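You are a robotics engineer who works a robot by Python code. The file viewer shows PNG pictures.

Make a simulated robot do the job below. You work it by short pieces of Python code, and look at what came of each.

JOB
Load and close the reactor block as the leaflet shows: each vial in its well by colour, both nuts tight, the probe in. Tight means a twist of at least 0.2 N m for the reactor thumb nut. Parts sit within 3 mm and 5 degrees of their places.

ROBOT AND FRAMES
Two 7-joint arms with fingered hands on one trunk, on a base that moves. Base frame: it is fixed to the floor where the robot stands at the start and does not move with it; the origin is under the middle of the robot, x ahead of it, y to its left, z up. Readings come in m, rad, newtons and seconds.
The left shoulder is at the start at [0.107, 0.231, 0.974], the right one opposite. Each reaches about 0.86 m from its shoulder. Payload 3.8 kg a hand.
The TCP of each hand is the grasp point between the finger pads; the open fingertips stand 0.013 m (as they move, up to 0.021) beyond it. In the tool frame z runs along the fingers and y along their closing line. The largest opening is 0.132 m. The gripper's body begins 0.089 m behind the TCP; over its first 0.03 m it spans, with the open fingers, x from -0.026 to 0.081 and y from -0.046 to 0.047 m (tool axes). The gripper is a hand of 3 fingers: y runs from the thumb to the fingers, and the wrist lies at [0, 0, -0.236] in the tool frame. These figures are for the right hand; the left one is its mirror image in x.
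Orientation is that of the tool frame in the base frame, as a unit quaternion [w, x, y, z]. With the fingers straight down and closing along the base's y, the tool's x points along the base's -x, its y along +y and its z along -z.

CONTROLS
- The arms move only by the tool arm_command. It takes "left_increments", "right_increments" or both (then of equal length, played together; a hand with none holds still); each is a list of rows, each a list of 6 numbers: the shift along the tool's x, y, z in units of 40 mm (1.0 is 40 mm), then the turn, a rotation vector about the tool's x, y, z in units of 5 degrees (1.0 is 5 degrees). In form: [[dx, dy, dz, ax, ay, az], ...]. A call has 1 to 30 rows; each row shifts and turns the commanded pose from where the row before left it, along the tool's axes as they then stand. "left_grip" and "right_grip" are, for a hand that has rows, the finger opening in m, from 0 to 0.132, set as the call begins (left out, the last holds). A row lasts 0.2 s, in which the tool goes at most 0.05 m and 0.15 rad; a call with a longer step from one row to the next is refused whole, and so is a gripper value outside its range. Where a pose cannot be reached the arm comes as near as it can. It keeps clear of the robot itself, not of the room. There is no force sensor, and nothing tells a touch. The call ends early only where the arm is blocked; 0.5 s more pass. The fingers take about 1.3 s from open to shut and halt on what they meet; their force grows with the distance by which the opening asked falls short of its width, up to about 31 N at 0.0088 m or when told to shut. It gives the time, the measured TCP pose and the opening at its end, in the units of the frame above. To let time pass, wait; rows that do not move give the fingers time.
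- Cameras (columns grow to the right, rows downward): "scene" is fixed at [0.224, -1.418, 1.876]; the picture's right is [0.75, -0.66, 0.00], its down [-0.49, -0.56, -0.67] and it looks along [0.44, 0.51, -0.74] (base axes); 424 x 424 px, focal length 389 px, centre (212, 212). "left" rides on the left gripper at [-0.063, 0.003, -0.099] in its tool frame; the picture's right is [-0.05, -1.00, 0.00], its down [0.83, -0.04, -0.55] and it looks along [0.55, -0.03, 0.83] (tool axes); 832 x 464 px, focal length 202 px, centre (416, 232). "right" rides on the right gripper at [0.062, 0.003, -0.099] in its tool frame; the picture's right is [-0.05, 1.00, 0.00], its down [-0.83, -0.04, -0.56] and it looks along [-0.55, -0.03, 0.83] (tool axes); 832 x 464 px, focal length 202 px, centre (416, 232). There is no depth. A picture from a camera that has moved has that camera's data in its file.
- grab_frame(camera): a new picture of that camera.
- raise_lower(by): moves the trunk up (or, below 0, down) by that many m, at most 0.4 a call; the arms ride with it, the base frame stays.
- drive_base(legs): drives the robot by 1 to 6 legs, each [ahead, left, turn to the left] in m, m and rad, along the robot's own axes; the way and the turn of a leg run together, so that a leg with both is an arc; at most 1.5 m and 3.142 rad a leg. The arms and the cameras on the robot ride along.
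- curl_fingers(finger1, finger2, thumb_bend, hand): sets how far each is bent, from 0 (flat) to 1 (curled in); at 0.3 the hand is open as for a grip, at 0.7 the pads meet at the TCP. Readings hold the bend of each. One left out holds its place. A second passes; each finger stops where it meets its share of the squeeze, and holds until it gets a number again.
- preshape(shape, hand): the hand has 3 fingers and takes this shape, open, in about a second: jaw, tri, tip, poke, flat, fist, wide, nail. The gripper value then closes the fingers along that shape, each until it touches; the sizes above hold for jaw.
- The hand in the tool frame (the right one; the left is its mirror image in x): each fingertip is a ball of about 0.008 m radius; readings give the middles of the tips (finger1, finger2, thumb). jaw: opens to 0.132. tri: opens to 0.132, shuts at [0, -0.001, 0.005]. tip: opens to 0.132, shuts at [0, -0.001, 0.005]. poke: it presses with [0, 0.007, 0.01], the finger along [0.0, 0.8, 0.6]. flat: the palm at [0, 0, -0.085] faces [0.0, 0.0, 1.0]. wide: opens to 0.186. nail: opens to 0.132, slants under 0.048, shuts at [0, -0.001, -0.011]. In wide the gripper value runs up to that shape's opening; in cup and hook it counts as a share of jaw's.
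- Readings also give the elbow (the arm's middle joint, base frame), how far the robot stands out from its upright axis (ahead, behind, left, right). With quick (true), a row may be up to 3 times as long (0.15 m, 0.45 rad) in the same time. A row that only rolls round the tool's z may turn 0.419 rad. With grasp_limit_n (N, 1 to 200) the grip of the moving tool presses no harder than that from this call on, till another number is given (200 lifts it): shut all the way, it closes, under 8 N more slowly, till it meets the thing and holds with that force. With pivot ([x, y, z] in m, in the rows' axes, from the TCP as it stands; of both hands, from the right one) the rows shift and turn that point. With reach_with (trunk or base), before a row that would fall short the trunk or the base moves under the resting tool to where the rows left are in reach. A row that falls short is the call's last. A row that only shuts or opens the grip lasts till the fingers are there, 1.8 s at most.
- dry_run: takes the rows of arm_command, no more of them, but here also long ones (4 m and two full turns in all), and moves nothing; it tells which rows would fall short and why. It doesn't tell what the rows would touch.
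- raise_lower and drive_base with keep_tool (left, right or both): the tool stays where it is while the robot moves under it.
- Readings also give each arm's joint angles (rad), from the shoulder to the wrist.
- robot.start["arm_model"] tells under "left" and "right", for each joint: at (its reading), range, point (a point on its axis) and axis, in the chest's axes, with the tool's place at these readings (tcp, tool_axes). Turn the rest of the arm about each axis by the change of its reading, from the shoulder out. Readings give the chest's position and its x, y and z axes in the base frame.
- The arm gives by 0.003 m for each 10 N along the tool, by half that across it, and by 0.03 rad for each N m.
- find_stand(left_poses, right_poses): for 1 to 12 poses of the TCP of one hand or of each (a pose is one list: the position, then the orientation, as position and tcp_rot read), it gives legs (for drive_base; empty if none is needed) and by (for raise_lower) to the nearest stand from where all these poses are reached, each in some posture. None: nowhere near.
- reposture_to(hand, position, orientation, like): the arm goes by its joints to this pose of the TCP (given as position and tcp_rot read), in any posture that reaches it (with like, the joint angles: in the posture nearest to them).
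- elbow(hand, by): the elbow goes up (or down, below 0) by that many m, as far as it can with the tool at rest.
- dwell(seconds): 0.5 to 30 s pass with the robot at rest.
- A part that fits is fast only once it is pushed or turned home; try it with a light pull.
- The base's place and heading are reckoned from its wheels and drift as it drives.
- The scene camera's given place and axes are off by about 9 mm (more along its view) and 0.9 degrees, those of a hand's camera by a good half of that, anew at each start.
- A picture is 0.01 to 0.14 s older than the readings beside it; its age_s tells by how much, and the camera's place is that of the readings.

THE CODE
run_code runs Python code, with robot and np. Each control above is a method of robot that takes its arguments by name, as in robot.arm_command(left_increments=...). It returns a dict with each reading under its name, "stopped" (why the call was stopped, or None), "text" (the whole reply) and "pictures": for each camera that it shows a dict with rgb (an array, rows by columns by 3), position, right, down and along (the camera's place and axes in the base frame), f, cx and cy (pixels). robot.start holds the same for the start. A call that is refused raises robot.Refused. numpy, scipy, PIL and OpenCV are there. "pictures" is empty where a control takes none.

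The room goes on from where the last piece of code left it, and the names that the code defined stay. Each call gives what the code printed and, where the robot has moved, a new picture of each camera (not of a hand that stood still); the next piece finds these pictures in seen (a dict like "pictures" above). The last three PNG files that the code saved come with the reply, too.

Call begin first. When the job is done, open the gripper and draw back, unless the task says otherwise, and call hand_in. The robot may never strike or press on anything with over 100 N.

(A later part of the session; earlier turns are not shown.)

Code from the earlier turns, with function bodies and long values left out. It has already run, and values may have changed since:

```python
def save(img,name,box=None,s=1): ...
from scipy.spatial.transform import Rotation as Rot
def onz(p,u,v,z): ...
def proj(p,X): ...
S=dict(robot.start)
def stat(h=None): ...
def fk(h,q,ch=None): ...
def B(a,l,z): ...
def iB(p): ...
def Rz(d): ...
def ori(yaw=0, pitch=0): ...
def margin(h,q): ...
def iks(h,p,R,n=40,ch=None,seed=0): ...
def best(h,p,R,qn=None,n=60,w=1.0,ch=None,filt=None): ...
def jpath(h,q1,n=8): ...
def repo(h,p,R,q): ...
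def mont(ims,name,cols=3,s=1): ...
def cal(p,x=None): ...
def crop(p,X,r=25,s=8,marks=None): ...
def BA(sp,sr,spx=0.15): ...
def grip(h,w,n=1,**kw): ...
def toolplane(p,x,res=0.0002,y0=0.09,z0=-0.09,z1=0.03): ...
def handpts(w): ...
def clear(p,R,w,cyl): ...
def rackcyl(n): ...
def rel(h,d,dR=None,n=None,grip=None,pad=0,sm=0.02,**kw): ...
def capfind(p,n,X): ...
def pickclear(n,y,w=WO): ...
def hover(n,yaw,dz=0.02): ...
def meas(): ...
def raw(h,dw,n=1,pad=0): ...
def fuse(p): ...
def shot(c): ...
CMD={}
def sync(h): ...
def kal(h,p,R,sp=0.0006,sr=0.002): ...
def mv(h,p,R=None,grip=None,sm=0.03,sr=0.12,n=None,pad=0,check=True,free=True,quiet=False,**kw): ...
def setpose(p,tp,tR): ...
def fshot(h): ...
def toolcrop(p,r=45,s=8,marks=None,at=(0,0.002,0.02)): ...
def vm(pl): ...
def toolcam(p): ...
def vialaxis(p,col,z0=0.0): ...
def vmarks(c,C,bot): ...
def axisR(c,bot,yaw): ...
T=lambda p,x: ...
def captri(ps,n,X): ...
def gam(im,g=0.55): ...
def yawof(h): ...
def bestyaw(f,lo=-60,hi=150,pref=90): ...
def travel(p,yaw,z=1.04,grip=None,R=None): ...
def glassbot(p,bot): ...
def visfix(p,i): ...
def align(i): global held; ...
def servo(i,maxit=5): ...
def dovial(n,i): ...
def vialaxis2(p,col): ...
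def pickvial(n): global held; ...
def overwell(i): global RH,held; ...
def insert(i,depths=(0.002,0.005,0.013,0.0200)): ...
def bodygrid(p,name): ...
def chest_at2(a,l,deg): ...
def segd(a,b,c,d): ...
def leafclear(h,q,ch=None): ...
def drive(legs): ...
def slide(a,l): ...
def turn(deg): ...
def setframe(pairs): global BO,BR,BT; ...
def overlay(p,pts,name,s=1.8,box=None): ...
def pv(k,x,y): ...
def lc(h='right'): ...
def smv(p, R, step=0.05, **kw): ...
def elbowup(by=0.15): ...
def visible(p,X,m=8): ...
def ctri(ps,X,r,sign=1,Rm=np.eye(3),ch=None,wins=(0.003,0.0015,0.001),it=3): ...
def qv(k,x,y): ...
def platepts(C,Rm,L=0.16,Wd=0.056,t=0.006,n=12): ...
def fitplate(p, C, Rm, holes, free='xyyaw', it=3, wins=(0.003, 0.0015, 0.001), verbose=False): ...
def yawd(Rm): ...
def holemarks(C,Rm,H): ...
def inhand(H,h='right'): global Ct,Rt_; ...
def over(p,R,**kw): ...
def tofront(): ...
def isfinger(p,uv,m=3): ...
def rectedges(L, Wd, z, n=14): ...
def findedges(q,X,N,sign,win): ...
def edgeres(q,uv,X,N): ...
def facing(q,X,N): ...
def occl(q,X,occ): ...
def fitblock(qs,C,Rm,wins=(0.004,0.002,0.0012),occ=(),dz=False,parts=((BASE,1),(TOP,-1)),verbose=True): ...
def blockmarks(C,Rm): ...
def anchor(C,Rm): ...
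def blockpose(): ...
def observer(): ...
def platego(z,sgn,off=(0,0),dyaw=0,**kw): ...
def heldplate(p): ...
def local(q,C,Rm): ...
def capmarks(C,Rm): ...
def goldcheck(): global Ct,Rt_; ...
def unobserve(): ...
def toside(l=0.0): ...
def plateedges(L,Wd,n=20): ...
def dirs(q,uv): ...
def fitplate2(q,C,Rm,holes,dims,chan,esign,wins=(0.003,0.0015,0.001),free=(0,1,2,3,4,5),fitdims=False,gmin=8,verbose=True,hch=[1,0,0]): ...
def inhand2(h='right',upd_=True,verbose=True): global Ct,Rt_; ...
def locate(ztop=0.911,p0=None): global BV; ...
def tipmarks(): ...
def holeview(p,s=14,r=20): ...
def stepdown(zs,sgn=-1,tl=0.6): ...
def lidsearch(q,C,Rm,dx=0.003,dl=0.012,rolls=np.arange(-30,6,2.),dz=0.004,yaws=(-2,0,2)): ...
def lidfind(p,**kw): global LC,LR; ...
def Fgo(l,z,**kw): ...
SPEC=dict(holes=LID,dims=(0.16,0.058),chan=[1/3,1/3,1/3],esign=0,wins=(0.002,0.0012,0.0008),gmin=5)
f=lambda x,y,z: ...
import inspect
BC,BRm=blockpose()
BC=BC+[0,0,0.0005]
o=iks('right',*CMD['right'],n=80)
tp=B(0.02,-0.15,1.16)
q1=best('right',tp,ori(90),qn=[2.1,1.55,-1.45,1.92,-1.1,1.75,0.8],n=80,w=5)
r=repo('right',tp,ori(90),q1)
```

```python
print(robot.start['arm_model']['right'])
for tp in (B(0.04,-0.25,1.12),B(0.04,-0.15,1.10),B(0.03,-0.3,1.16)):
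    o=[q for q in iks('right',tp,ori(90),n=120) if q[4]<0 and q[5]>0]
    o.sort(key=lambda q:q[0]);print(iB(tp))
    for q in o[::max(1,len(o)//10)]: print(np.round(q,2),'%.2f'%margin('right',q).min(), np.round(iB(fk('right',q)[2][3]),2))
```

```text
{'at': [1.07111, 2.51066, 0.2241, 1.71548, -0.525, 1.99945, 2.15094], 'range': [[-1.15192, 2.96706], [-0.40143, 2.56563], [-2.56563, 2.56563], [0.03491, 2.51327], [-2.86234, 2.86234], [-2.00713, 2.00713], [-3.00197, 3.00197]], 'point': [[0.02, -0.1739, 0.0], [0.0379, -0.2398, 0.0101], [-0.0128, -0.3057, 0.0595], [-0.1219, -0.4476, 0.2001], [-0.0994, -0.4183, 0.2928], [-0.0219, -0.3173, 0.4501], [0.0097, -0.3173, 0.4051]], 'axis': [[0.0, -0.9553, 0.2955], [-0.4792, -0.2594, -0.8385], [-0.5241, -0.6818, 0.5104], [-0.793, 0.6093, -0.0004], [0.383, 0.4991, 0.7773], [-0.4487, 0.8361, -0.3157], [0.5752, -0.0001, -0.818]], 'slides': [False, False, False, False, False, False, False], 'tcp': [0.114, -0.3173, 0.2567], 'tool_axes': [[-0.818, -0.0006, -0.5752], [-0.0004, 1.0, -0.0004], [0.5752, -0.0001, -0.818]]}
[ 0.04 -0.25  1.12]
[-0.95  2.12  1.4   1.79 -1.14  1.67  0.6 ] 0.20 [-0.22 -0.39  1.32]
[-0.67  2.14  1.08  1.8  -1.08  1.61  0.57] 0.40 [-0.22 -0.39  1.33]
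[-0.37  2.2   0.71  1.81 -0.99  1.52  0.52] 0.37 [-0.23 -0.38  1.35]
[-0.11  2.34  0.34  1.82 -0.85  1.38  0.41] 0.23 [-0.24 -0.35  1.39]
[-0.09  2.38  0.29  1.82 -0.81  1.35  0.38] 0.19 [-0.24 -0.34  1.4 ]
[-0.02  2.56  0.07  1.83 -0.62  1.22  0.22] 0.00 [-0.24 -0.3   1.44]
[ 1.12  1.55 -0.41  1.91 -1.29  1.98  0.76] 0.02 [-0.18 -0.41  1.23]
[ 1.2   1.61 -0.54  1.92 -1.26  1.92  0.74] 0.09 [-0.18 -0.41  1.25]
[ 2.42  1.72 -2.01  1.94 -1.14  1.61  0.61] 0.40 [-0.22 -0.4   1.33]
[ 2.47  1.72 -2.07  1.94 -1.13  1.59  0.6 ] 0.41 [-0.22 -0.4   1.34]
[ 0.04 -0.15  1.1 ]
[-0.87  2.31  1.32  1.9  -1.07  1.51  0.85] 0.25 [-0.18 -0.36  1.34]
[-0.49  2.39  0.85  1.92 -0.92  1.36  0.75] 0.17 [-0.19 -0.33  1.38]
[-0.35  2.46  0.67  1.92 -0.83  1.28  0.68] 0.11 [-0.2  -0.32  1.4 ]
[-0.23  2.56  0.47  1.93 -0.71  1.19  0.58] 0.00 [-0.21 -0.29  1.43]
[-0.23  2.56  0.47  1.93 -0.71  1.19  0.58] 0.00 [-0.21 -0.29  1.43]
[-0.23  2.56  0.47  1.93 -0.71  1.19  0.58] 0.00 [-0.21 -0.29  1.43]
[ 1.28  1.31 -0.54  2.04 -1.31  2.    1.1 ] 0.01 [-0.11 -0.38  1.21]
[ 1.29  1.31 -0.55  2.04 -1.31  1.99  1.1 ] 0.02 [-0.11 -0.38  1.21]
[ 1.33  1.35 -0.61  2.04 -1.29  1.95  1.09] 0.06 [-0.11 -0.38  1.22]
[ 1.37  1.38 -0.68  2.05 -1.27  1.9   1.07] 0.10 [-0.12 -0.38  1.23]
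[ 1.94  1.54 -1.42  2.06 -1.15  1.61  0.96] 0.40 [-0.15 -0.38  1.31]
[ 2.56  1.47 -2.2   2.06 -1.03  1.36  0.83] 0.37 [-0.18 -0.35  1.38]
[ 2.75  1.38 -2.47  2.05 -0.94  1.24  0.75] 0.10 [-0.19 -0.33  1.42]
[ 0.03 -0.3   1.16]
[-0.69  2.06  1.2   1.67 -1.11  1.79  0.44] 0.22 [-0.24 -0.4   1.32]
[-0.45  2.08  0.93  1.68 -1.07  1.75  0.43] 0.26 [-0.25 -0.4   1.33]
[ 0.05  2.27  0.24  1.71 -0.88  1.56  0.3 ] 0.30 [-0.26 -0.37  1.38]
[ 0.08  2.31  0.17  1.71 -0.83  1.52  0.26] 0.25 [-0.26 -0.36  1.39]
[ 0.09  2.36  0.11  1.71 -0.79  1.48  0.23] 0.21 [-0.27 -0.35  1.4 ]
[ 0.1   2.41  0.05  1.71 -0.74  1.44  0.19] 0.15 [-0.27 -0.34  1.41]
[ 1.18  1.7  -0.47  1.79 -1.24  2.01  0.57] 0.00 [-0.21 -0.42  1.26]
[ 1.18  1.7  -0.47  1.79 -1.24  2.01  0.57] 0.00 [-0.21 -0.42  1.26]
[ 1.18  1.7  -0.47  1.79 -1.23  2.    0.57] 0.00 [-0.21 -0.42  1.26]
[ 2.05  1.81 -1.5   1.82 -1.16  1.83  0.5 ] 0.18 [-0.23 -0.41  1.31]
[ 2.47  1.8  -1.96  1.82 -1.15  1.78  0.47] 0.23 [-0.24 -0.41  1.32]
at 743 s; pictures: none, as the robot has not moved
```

```python
over(B(0.03,-0.3,1.16),ori(90))
for tp,qn in ((B(0.03,-0.3,1.16),[1.5,1.78,-0.85,1.81,-1.2,1.9,0.53]),(B(0.03,-0.3,1.16),[2.05,1.81,-1.5,1.82,-1.16,1.83,0.5]),(B(0.04,-0.25,1.14),[1.4,1.66,-0.75,1.9,-1.25,1.85,0.7])):
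    q1=best('right',tp,ori(90),qn=qn,n=80,w=8);print(np.round(q1,2));jpath('right',q1,6)
```

```text
at [ 0.0302 -0.3004  1.1596] elbow [-0.2533 -0.3807  1.3563] [-0.079, 2.162, 0.464, 1.696, -0.967, 1.655, 0.358]
[ 1.19  1.7  -0.48  1.79 -1.23  2.    0.57]
[ 0.029 -0.301  1.16 ] z [-0.    0.01 -1.  ] elb [-0.25 -0.38  1.36]
[ 0.015 -0.325  1.166] z [ 0.02  0.02 -1.  ] elb [-0.27 -0.4   1.33]
[ 0.008 -0.336  1.163] z [ 0.02  0.04 -1.  ] elb [-0.27 -0.41  1.31]
[ 0.009 -0.333  1.157] z [ 0.02  0.05 -1.  ] elb [-0.26 -0.42  1.29]
[ 0.017 -0.321  1.155] z [ 0.01  0.04 -1.  ] elb [-0.24 -0.43  1.27]
[ 0.03 -0.3   1.16] z [ 0.  0. -1.] elb [-0.21 -0.42  1.26]
[ 2.04  1.81 -1.49  1.82 -1.16  1.83  0.5 ]
[ 0.029 -0.301  1.16 ] z [-0.    0.01 -1.  ] elb [-0.25 -0.38  1.36]
[ 0.014 -0.334  1.165] z [ 0.03  0.02 -1.  ] elb [-0.28 -0.4   1.34]
[ 0.008 -0.346  1.157] z [ 0.04  0.06 -1.  ] elb [-0.29 -0.41  1.32]
[ 0.013 -0.338  1.148] z [ 0.03  0.09 -1.  ] elb [-0.28 -0.42  1.3 ]
[ 0.023 -0.319  1.148] z [ 0.01  0.07 -1.  ] elb [-0.25 -0.42  1.3 ]
[ 0.03 -0.3   1.16] z [ 0.  0. -1.] elb [-0.23 -0.41  1.31]
[ 1.43  1.66 -0.78  1.89 -1.2   1.89  0.71]
[ 0.029 -0.301  1.16 ] z [-0.    0.01 -1.  ] elb [-0.25 -0.38  1.36]
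[ 0.015 -0.323  1.159] z [ 0.02  0.03 -1.  ] elb [-0.27 -0.4   1.33]
[ 0.01  -0.325  1.148] z [ 0.02  0.07 -1.  ] elb [-0.27 -0.42  1.3 ]
[ 0.016 -0.31   1.137] z [ 0.01  0.09 -1.  ] elb [-0.26 -0.42  1.28]
[ 0.027 -0.283  1.133] z [-0.    0.07 -1.  ] elb [-0.23 -0.42  1.27]
[ 0.04 -0.25  1.14] z [ 0.  0. -1.] elb [-0.19 -0.41  1.27]
at 745 s; pictures: scene, right
```

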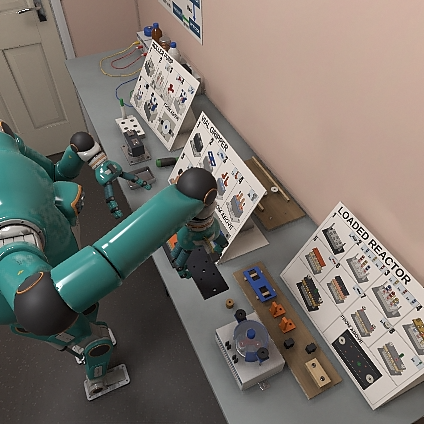

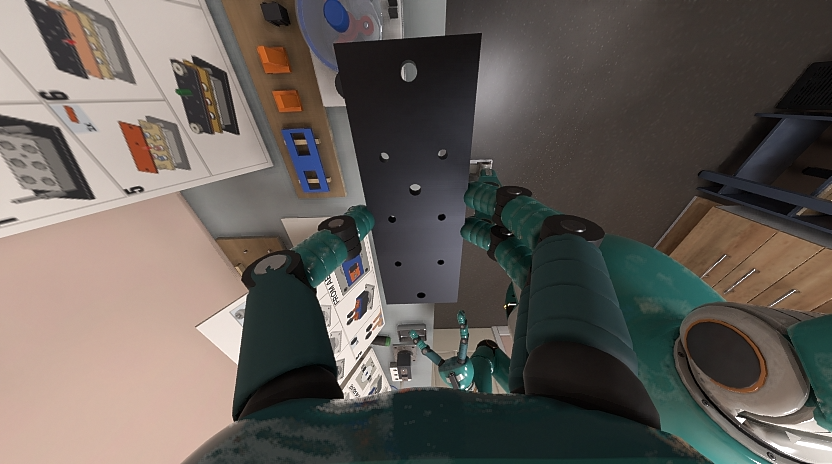

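```python
for tp,qn in ((B(0.04,-0.25,1.14),[1.4,1.66,-0.75,1.9,-1.25,1.85,0.7]),(B(0.03,-0.3,1.16),[2.05,1.81,-1.5,1.82,-1.16,1.83,0.5])):
    q1=best('right',tp,ori(90),qn=qn,n=80,w=8)
    try:
        r=repo('right',tp,ori(90),q1);print(r.get('stopped'));sync('right');stat('right');break
    except robot.Refused as e: print(e)
```

```text
it found no way there; nothing moved
it found no way there; nothing moved
at 745 s; pictures: scene
```

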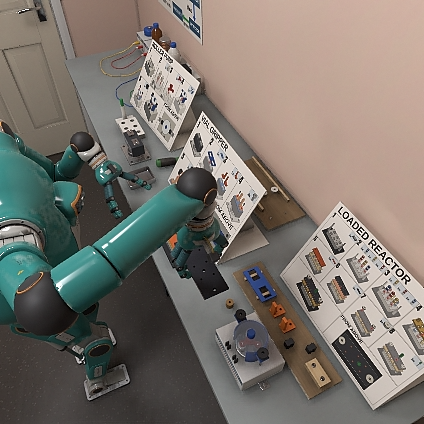

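```python
for tp in (B(0.03,-0.34,1.16),B(0.03,-0.38,1.14),B(0.03,-0.42,1.14),B(0.0,-0.34,1.12)):
    o=[q for q in iks('right',tp,ori(90),n=200) if q[4]<0 and q[5]>0]
    o.sort(key=lambda q:q[0]);print(iB(tp));last=-9
    for q in o:
        if q[0]-last>0.25: last=q[0];print(np.round(q,2),'%.2f'%margin('right',q).min(), np.round(iB(fk('right',q)[2][3]),3))
```

```text
[ 0.03 -0.34  1.16]
[-1.15  2.02  1.68  1.59 -1.22  1.86  0.34] 0.00 [-0.245 -0.409  1.302]
[-0.88  2.02  1.38  1.59 -1.18  1.83  0.33] 0.17 [-0.248 -0.407  1.308]
[-0.57  2.03  1.05  1.6  -1.14  1.8   0.32] 0.20 [-0.251 -0.405  1.316]
[-0.18  2.07  0.6   1.61 -1.07  1.74  0.29] 0.26 [-0.256 -0.398  1.332]
[ 0.07  2.18  0.24  1.63 -0.96  1.63  0.22] 0.37 [-0.264 -0.382  1.361]
[ 1.05  1.74 -0.38  1.7  -1.27  2.01  0.42] 0.00 [-0.224 -0.423  1.263]
[ 1.54  1.83 -0.97  1.73 -1.21  1.89  0.38] 0.11 [-0.239 -0.418  1.292]
[ 1.9   1.85 -1.36  1.74 -1.2   1.86  0.37] 0.15 [-0.243 -0.416  1.302]
[ 2.16  1.85 -1.64  1.74 -1.2   1.84  0.36] 0.17 [-0.246 -0.415  1.308]
[ 2.43  1.84 -1.94  1.73 -1.2   1.81  0.35] 0.19 [-0.248 -0.413  1.314]
[ 2.68  1.83 -2.22  1.72 -1.19  1.79  0.34] 0.22 [-0.251 -0.41   1.322]
[ 0.03 -0.38  1.14]
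[-1.1   1.98  1.53  1.53 -1.24  1.81  0.21] 0.06 [-0.257 -0.414  1.298]
[-0.81  1.98  1.23  1.53 -1.21  1.79  0.21] 0.22 [-0.258 -0.413  1.302]
[-0.21  2.01  0.58  1.56 -1.14  1.74  0.19] 0.27 [-0.261 -0.409  1.314]
[ 0.04  2.07  0.26  1.57 -1.07  1.67  0.16] 0.33 [-0.265 -0.401  1.331]
[ 0.75  1.72 -0.11  1.62 -1.36  2.01  0.29] 0.00 [-0.234 -0.43   1.245]
[ 1.63  1.89 -1.18  1.67 -1.24  1.82  0.24] 0.19 [-0.255 -0.421  1.295]
[ 2.04  1.89 -1.6   1.67 -1.25  1.8   0.23] 0.21 [-0.256 -0.419  1.3  ]
[ 2.31  1.89 -1.89  1.67 -1.25  1.79  0.23] 0.22 [-0.257 -0.418  1.303]
[ 2.67  1.88 -2.27  1.66 -1.25  1.77  0.22] 0.24 [-0.259 -0.416  1.309]
[ 0.03 -0.42  1.14]
[-1.1   1.97  1.5   1.41 -1.27  1.81  0.08] 0.05 [-0.258 -0.415  1.297]
[-0.85  1.98  1.23  1.41 -1.25  1.8   0.08] 0.21 [-0.259 -0.414  1.299]
[-0.3   2.    0.64  1.43 -1.18  1.76  0.06] 0.24 [-0.261 -0.411  1.308]
[-0.05  2.56 -0.33  1.45 -0.47  1.3  -0.35] 0.00 [-0.242 -0.306  1.429]
[ 0.69  1.74 -0.08  1.5  -1.41  2.01  0.15] 0.00 [-0.239 -0.43   1.246]
[ 0.94  1.86 -0.47  1.52 -1.28  1.87  0.12] 0.13 [-0.253 -0.424  1.28 ]
[ 1.35  1.89 -0.92  1.54 -1.26  1.83  0.11] 0.17 [-0.256 -0.422  1.29 ]
[ 1.73  1.9  -1.32  1.55 -1.27  1.82  0.1 ] 0.19 [-0.258 -0.421  1.295]
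[ 2.03  1.9  -1.62  1.55 -1.28  1.81  0.1 ] 0.20 [-0.259 -0.42   1.298]
[ 2.3   1.9  -1.9   1.55 -1.29  1.8   0.1 ] 0.21 [-0.259 -0.419  1.301]
[ 2.92  1.87 -2.56  1.52 -1.28  1.76  0.08] 0.00 [-0.262 -0.415  1.311]
[ 0.   -0.34  1.12]
[-1.15  1.9   1.59  1.78 -1.22  1.75  0.38] 0.00 [-0.281 -0.421  1.293]
[-0.78  1.9   1.23  1.78 -1.2   1.76  0.38] 0.24 [-0.279 -0.423  1.289]
[-0.31  1.88  0.78  1.8  -1.19  1.78  0.39] 0.22 [-0.277 -0.425  1.283]
[ 0.2   2.56 -0.34  1.83 -0.6   1.21 -0.06] 0.00 [-0.285 -0.306  1.439]
[ 0.47  2.18 -0.24  1.84 -0.97  1.51  0.25] 0.38 [-0.295 -0.389  1.358]
[ 0.91  2.01 -0.51  1.87 -1.12  1.68  0.35] 0.32 [-0.285 -0.416  1.31 ]
[ 1.19  1.98 -0.77  1.89 -1.14  1.71  0.37] 0.30 [-0.283 -0.42   1.303]
[ 1.64  1.97 -1.21  1.9  -1.18  1.74  0.38] 0.27 [-0.281 -0.423  1.297]
[ 1.98  1.97 -1.54  1.91 -1.21  1.75  0.39] 0.26 [-0.28  -0.424  1.293]
[ 2.3   1.97 -1.86  1.91 -1.24  1.76  0.39] 0.24 [-0.279 -0.424  1.29 ]
[ 2.58  1.97 -2.13  1.9  -1.26  1.78  0.39] 0.23 [-0.278 -0.425  1.287]
[ 2.96  1.99 -2.49  1.88 -1.29  1.8   0.4 ] 0.01 [-0.276 -0.426  1.28 ]
at 745 s; pictures: none, as the robot has not moved
```

```python
over(B(-0.015,-0.34,1.13),ori(90))
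elbowup(-0.05)
```

```text
at [-0.0153 -0.34    1.1304] elbow [-0.2757 -0.436   1.2523] [0.099, 1.772, 0.527, 1.85, -1.234, 1.944, 0.459]
 elbow [-0.2656 -0.4332  1.2319] leaf 0.361 [0.253, 1.717, 0.429, 1.859, -1.264, 2.009, 0.483] tool moved [-0.001  -0.0008  0.0012]
at 747 s; pictures: scene, right
```

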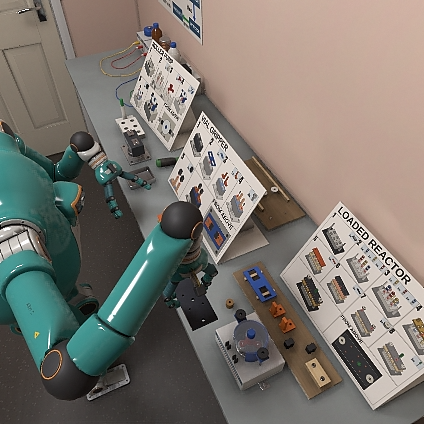

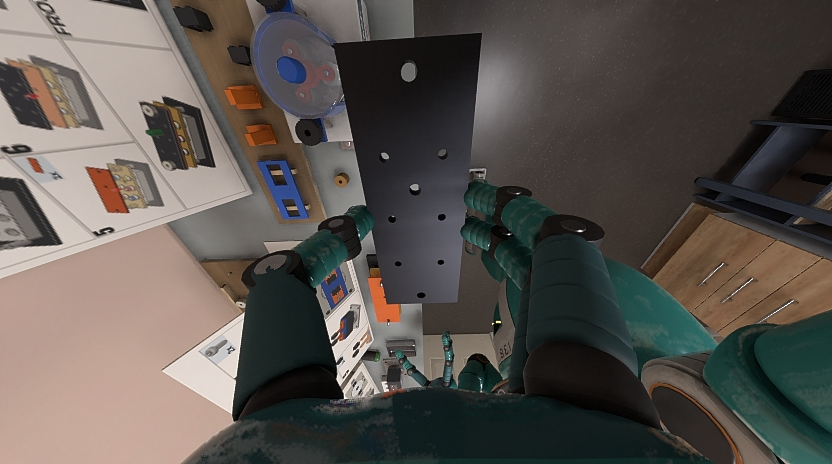

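```python
over(B(0.01,-0.33,1.11),ori(90))
over(B(0.02,-0.25,1.10),ori(90))
```

```text
at [ 0.0099 -0.3297  1.1103] elbow [-0.2673 -0.4212  1.2911] [0.19, 1.925, 0.237, 1.836, -1.161, 1.719, 0.41]
 at [ 0.0203 -0.2501  1.0998] elbow [-0.2523 -0.3694  1.3731] [-0.049, 2.248, 0.311, 1.937, -0.93, 1.386, 0.489]
at 750 s; pictures: scene, right
```

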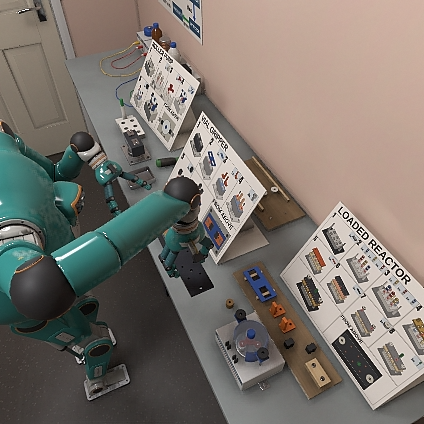

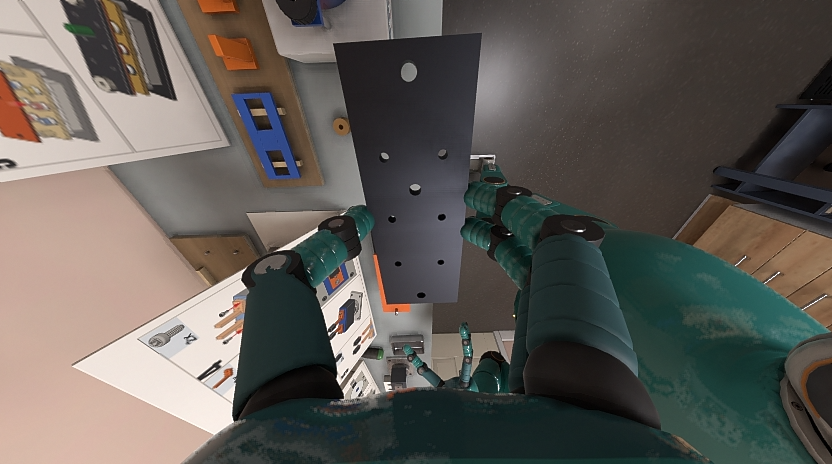

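```python
elbowup(0.04)
over(B(-0.02,-0.28,1.10),ori(90))
over(B(-0.03,-0.33,1.10),ori(90))
```

```text
elbow [-0.2545 -0.3345  1.4062] leaf 0.293 [0.038, 2.396, 0.113, 1.943, -0.801, 1.26, 0.379] tool moved [ 0.0004 -0.0005 -0.0003]
 at [-0.0207 -0.2793  1.0996] elbow [-0.3026 -0.3754  1.3743] [0.497, 2.258, -0.244, 2.073, -0.92, 1.374, 0.417]
 at [-0.0298 -0.33    1.1006] elbow [-0.3231 -0.3731  1.3825] [0.632, 2.309, -0.487, 2.005, -0.915, 1.367, 0.23]
at 753 s; pictures: scene, right
```

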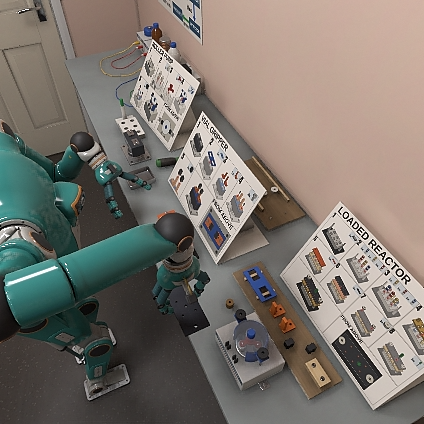

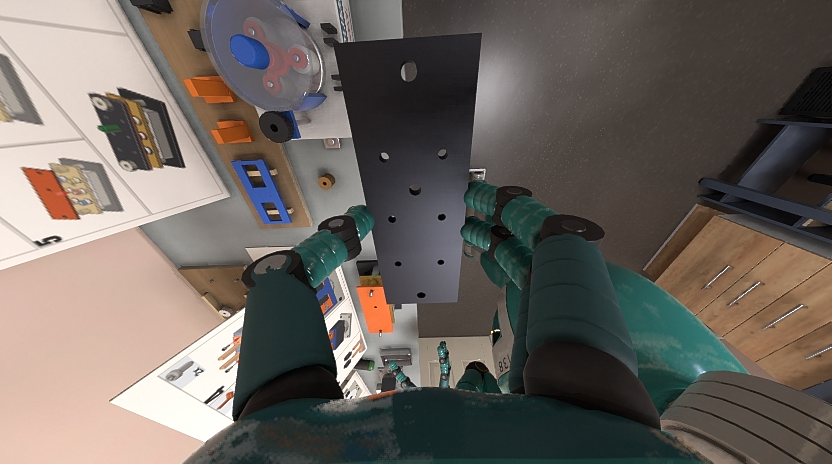

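```python
elbowup(-0.08)
```

```text
elbow [-0.3107 -0.4225  1.3018] leaf 0.370 [1.518, 2.077, -1.134, 2.051, -1.15, 1.649, 0.408] tool moved [0.0002 0.0004 0.0009]
at 755 s; pictures: scene
```

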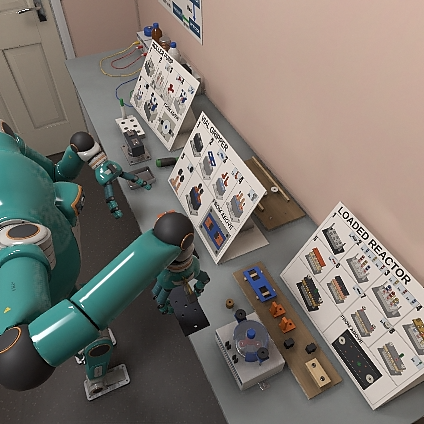

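```python
over(B(0.02,-0.22,1.10),ori(90))
over(B(0.03,-0.08,1.08),ori(90))
p=inhand2()
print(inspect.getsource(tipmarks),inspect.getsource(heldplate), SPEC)
```

```text
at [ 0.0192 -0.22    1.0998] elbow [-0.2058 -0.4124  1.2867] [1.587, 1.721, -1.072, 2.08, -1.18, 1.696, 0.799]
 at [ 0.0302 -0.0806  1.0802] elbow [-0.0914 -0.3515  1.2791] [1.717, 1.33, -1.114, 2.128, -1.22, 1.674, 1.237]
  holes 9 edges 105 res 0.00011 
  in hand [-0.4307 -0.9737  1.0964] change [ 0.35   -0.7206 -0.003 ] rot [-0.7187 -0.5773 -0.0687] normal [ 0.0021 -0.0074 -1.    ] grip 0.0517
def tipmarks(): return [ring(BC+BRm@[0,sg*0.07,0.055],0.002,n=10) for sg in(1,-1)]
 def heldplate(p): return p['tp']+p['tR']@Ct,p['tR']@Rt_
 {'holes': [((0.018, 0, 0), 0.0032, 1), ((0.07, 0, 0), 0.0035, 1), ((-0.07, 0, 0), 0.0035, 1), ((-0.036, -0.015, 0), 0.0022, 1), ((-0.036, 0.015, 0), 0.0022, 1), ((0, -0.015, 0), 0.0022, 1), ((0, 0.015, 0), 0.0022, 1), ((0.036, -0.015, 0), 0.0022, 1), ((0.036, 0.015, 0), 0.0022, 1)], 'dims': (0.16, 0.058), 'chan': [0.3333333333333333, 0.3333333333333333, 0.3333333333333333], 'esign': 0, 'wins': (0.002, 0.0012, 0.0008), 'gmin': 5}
at 760 s; pictures: scene, right
```

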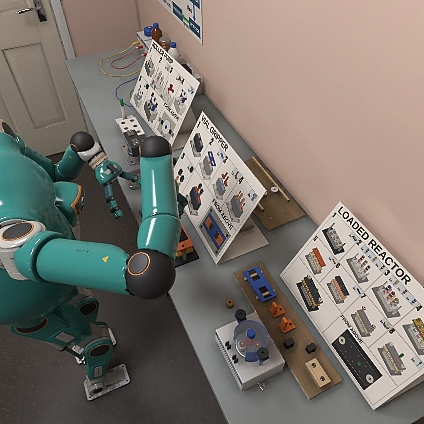

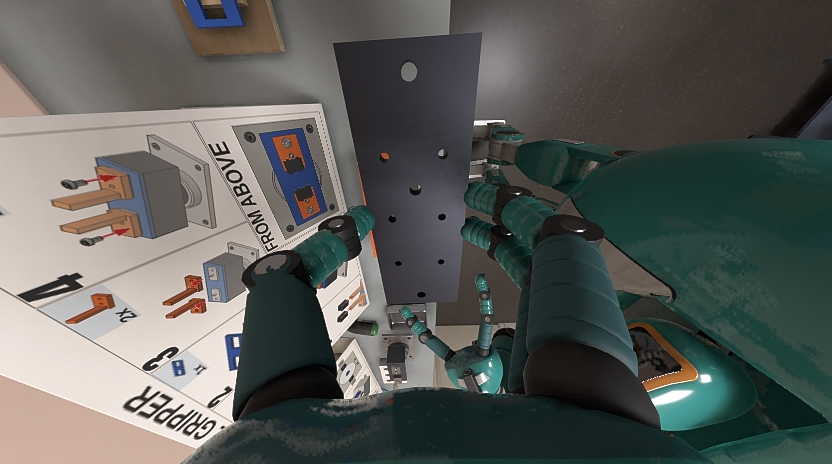

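```python
platego(0.99,-1,sm=0.015);platego(0.975,-1,sm=0.008);p=inhand2();platego(0.966,-1,sm=0.004);p=inhand2()
setpose(p,*CMD['right'])
pl=fshot('left')
hp=heldplate(p)
mont([holeview(p,14,24),crop(p,hp[0]+hp[1]@[-0.07,0,0],14,24,tipmarks())],'a.png',2)
save(crop(pl,BC+[0,0,0.05],70,8),'b.png')
print(iB(hp[0]),iB(BC),S['right_joint angles'])
```

```text
holes 9 edges 107 res 0.00011 
  in hand [-0.3755 -0.9688  1.2093] change [0.0553 0.0049 0.1128] rot [ 0.1673 -0.0333  0.0043] normal [ 0.0027 -0.0045 -1.    ] grip 0.0517
  holes 9 edges 107 res 0.00011 
  in hand [-0.3766 -0.9721  1.233 ] change [-0.0012 -0.0033  0.0237] rot [ 0.0128  0.0075 -0.0095] normal [ 0.0026 -0.0043 -1.    ] grip 0.0517
[ 0.0758 -0.0089  0.9658] [ 0.076  -0.0091  0.8961] [1.595, 1.019, -1.279, 1.984, -1.504, 1.518, 1.351]
at 764 s; pictures: scene, right, a.png, b.png
```

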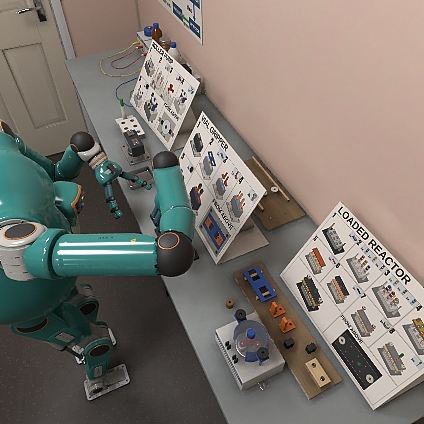

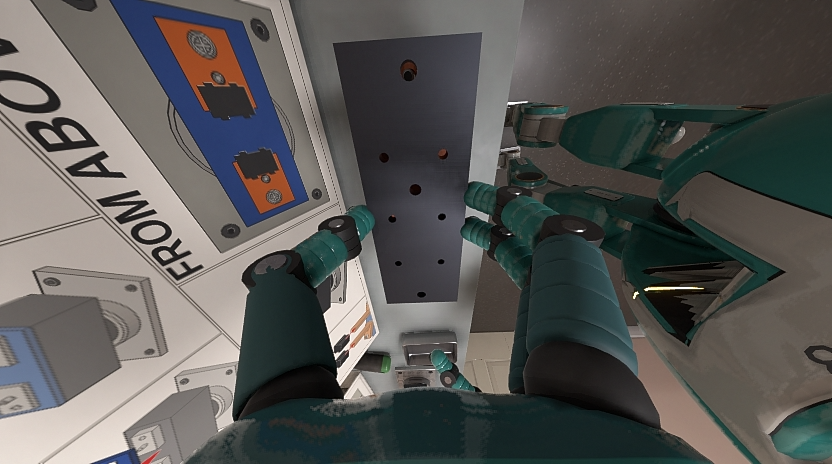

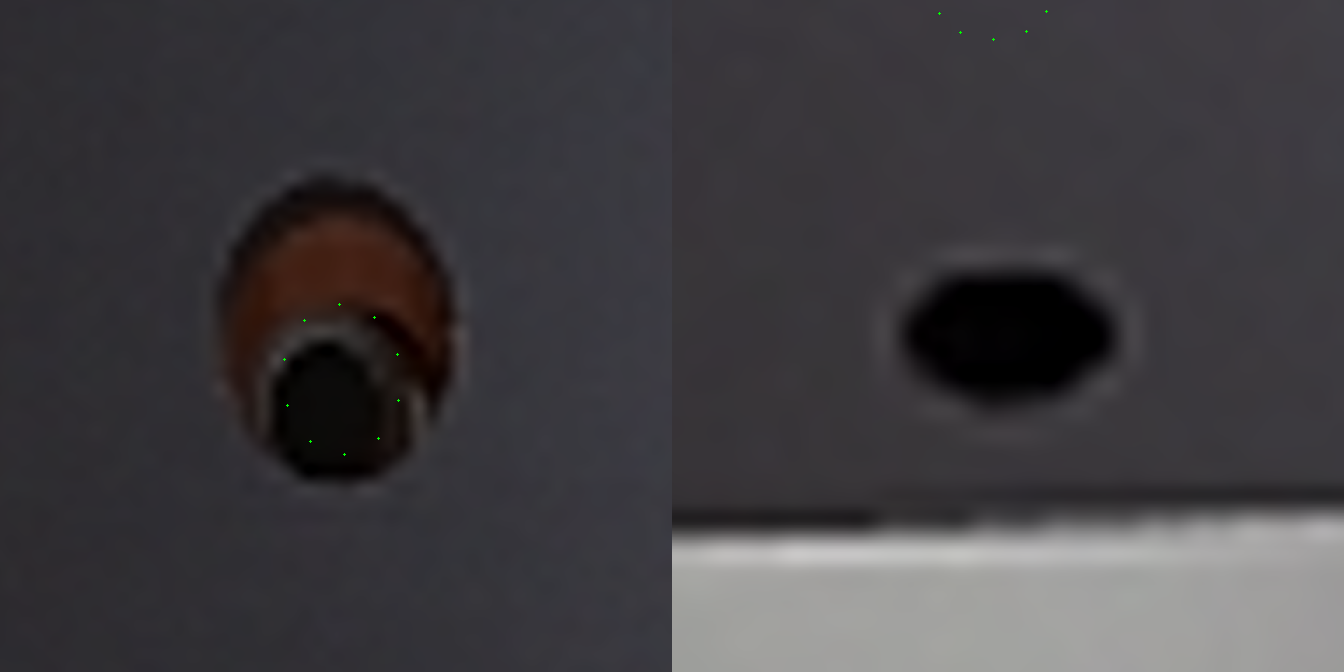

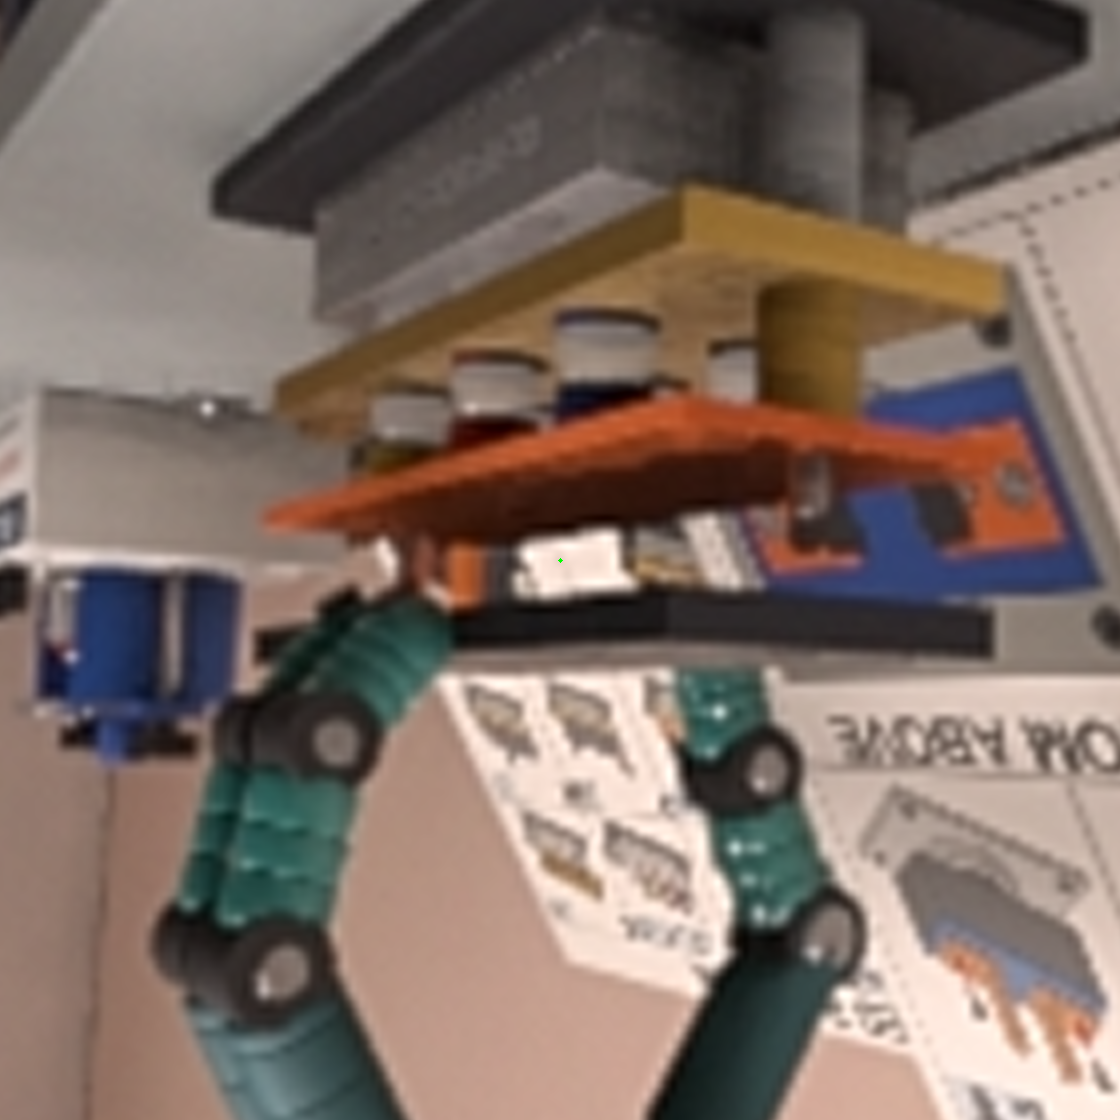

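```python
pc=p
c0=proj(pc,hp[0]+hp[1]@[0.07,0,0]);tm=proj(pc,BC+BRm@[0,-0.07,0.055]);print(c0,tm)
X=onz(pc,tm[0]-12/14,tm[1]+30/14,BC[2]+0.055);d=BRm.T@(X-(BC+BRm@[0,-0.07,0.055]));print('stud off',d*1000)
BC=BC+BRm@np.r_[d[:2]*0.7,0]
ims=stepdown([0.962,0.959,0.957,0.955,0.952,0.949])
mont(ims,'a.png',3)
pl=fshot('left');save(crop(pl,BC+[0,0,0.05],70,8),'b.png')
```

```text
[405.0256  76.8873] [406.097   79.3234]
stud off [0.459  0.7648 0.    ]
0.962 read err [-0.4771  0.1741 -0.0883] moved [ 0.0076 -0.0162  0.0195] tilt [-0.0362 -0.0143  0.0148]
0.959 read err [-0.0911  0.352   0.8266] moved [ 0.0111 -0.0039  0.0357] tilt [-0.0093 -0.0176  0.0027]
0.957 read err [-0.4623 -0.2785  0.966 ] moved [ 0.0238 -0.0085  0.0164] tilt [ 0.0175 -0.0405 -0.0051]
0.955 read err [-0.0041 -0.0203  0.1445] moved [ 0.0137 -0.012   0.0178] tilt [-0.0211 -0.0051 -0.0168]
0.952 read err [ 1.4048 -0.0794 -0.3263] moved [-0.0003 -0.0045  0.0179] tilt [ 0.0348  0.0424 -0.0035]
0.949 read err [-0.3243  0.1851  0.3233] moved [-0.0002  0.0035  0.0061] tilt [ 0.0578 -0.0141 -0.0093]
at 768 s; pictures: scene, right, a.png, b.png
```

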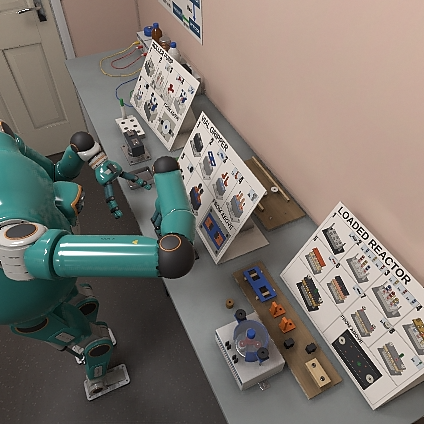

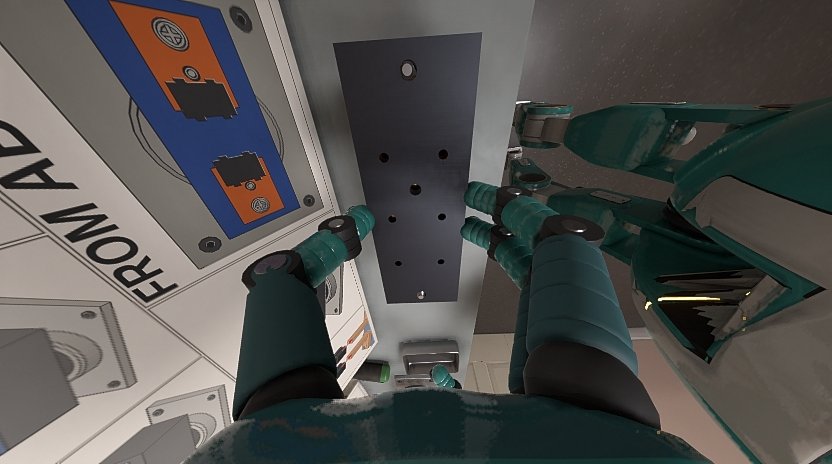

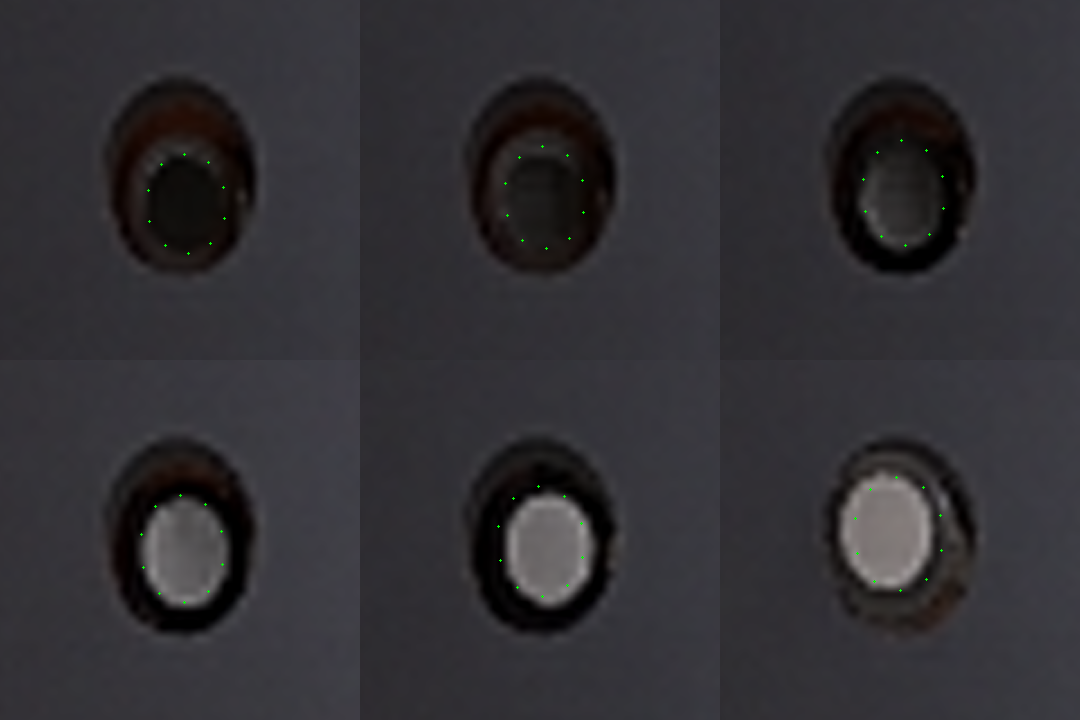

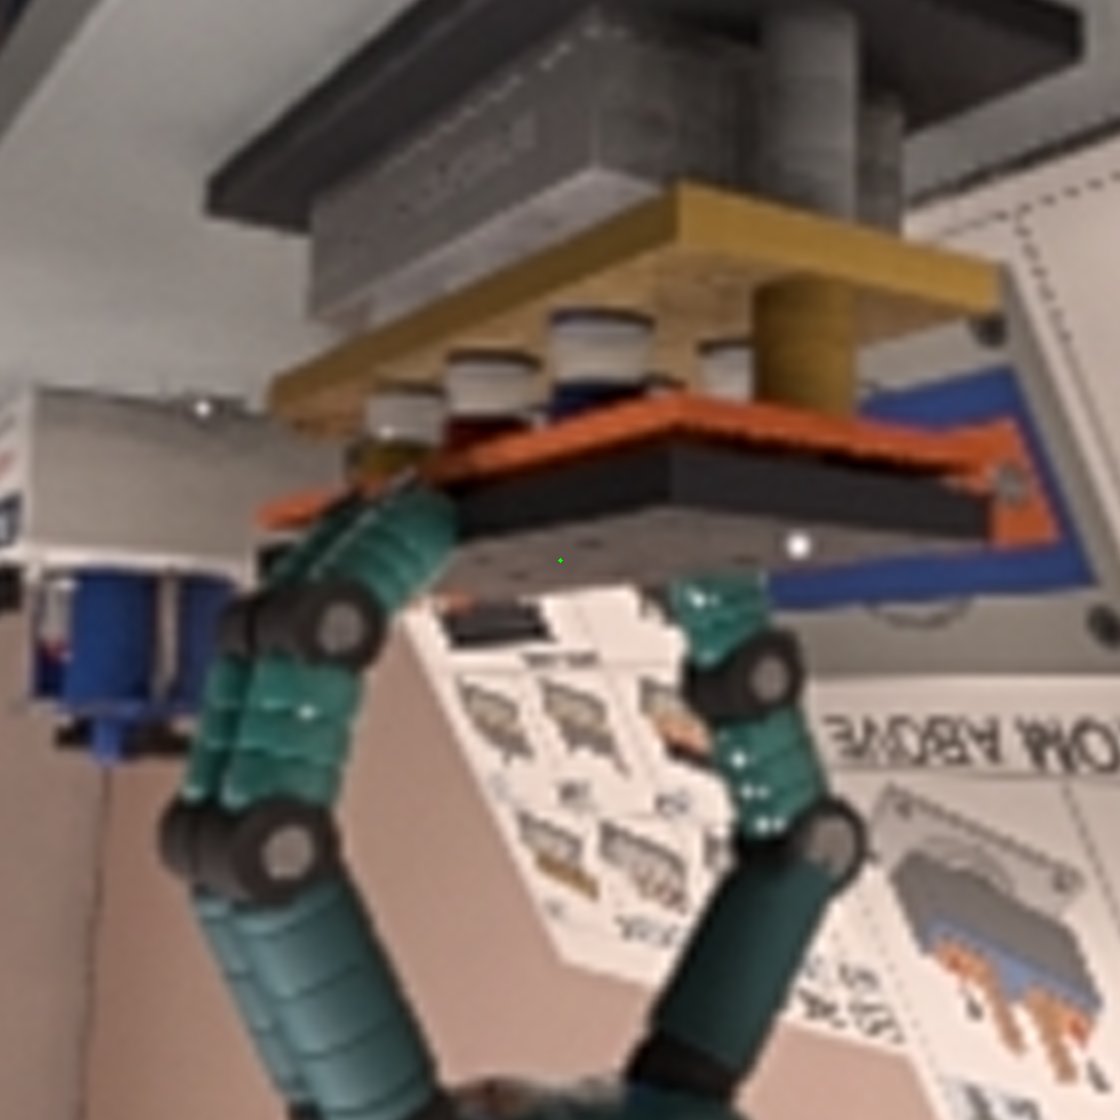

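```python
ims=stepdown([0.947,0.9455,0.9442,0.943],tl=0.5)
mont(ims,'a.png',4)
pl=fshot('left');save(crop(pl,BC+[0,0,0.05],70,8),'b.png')
```

```text
0.947 read err [-0.1395 -0.2533 -0.9371] moved [-0.0057  0.0224  0.0306] tilt [ 0.0878 -0.007  -0.0015]
0.9455 read err [-0.6075 -0.1836 -0.1007] moved [-0.0254  0.0048  0.003 ] tilt [0.0896 0.0335 0.0073]
0.9442 read err [ 0.4101 -0.9816 -0.0893] moved [ 0.0023  0.0151 -0.0297] tilt [ 0.1226 -0.0948  0.0015]
0.943 read err [ 0.4042 -0.9271  0.865 ] moved [ 0.0113  0.0174 -0.4098] tilt [ 0.0444 -0.056   0.0006]
at 770 s; pictures: scene, right, a.png, b.png
```

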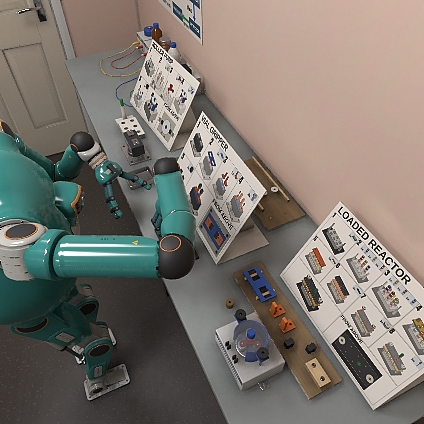

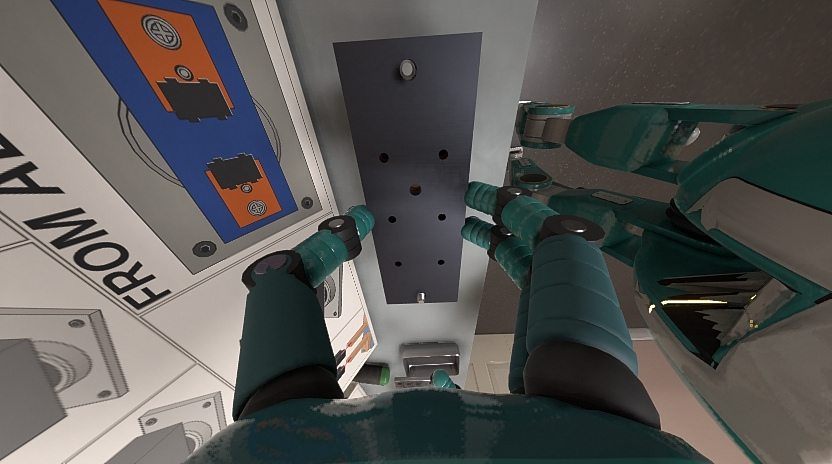

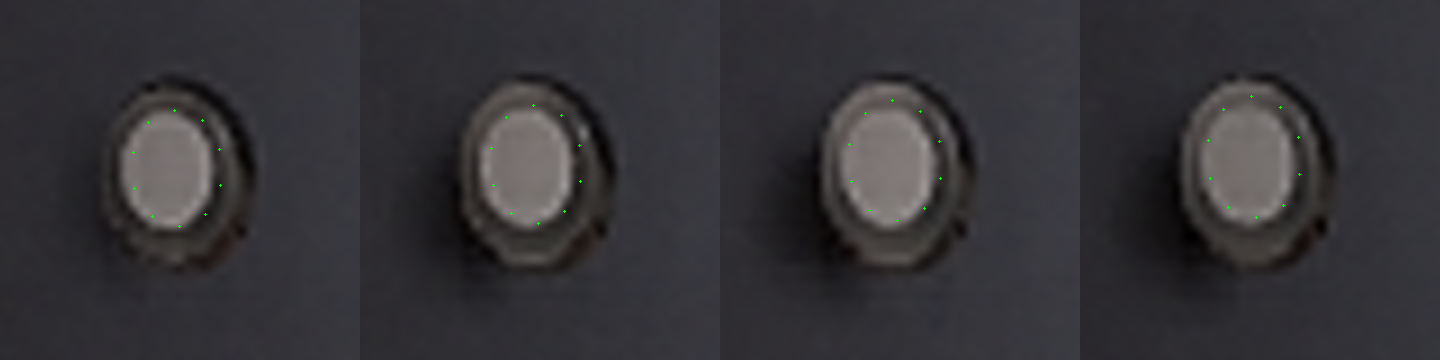

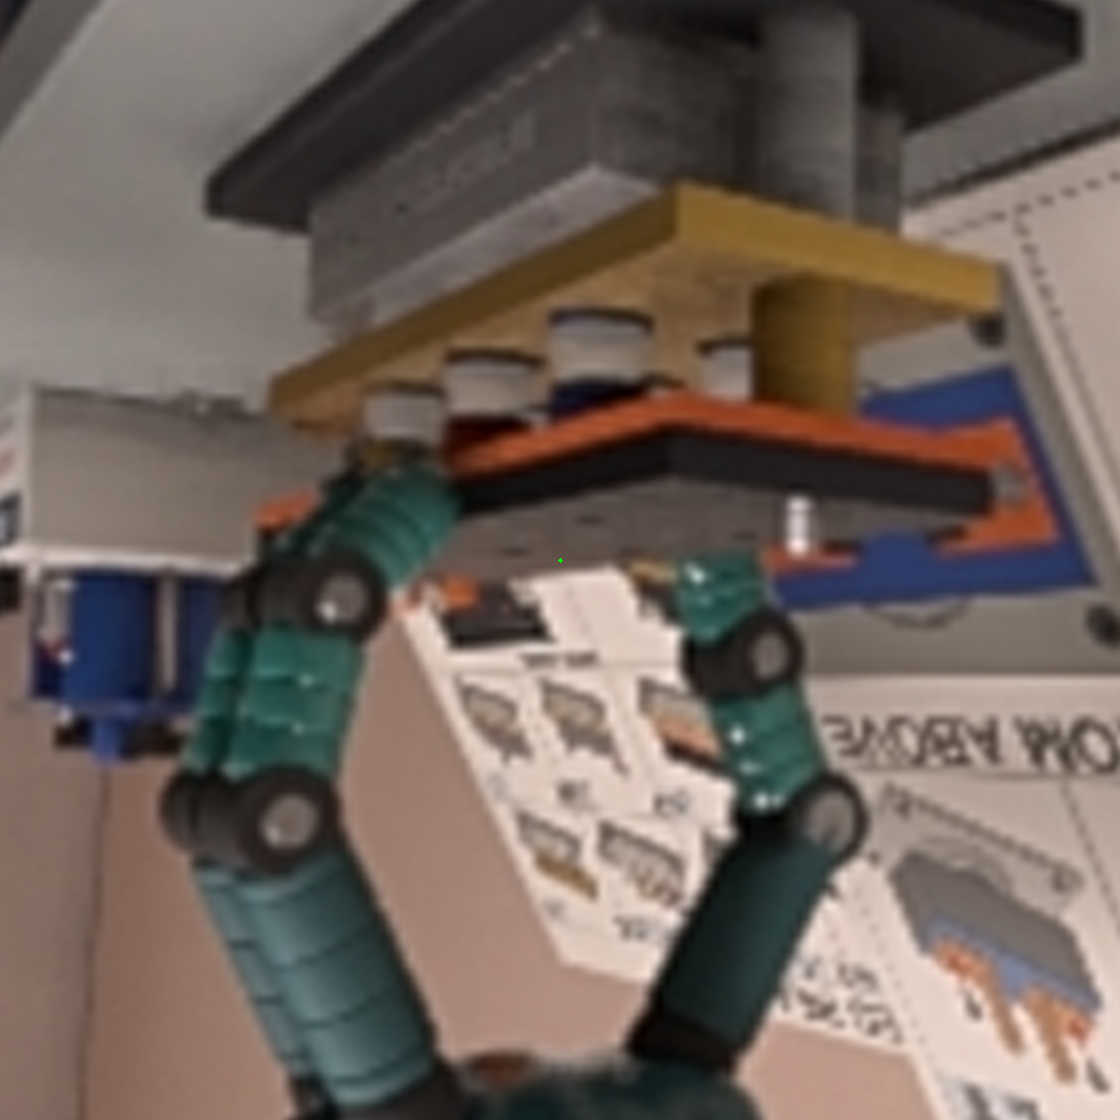

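```python
platego(0.9438,-1,sm=0.003,free=False)
grip('right',0.075,n=4)
p0,R0=CMD['right'];mv('right',p0+[0,0,0.04],R0,sm=0.01)
pr=fshot('right')
C1,R1_=fitplate2(cal(pr),np.r_[BC[:2],0.9442],BRm@Rz(-90),**SPEC);print(iB(C1),BRm.T@(C1-BC),np.degrees(Rot.from_matrix((BRm@Rz(-90)).T@R1_).as_rotvec()))
pl=fshot('left');save(crop(pl,BC+[0,0,0.04],70,8),'b.png')
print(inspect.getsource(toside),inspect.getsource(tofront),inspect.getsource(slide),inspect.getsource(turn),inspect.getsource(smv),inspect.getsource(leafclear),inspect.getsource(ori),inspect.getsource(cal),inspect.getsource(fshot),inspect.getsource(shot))
```

```text
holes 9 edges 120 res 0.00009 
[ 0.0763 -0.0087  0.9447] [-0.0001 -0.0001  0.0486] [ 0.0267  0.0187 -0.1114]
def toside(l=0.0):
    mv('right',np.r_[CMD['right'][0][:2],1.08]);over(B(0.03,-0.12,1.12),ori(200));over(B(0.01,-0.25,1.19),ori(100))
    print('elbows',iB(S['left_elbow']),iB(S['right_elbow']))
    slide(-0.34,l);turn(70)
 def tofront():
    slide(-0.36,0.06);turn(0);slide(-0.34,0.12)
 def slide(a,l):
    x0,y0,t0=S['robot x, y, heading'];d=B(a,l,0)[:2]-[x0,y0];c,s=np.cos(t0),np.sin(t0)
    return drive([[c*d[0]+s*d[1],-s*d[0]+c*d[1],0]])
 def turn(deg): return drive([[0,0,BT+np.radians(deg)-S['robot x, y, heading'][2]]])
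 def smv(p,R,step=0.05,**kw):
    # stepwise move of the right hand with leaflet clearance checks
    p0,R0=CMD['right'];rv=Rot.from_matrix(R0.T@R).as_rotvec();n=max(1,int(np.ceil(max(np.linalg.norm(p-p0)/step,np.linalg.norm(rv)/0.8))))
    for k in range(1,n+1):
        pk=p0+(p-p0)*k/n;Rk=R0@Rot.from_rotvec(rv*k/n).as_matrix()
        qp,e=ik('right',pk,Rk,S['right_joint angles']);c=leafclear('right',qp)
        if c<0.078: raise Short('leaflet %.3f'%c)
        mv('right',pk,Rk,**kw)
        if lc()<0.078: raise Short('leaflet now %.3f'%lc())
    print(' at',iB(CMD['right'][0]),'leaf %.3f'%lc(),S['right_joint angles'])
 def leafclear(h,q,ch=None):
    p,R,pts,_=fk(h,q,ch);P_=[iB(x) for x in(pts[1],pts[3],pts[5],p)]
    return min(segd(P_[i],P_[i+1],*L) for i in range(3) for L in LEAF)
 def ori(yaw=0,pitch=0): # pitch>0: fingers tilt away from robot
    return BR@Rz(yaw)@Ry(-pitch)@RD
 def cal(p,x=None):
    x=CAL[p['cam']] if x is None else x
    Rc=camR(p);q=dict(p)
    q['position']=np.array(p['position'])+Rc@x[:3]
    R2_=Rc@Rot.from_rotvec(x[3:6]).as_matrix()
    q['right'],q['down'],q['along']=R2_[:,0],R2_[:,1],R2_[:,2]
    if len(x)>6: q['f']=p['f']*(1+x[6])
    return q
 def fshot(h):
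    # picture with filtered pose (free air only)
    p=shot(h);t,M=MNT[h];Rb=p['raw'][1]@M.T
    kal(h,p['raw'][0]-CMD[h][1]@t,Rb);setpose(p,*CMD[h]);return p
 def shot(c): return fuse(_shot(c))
at 773 s; pictures: scene, right, b.png
```

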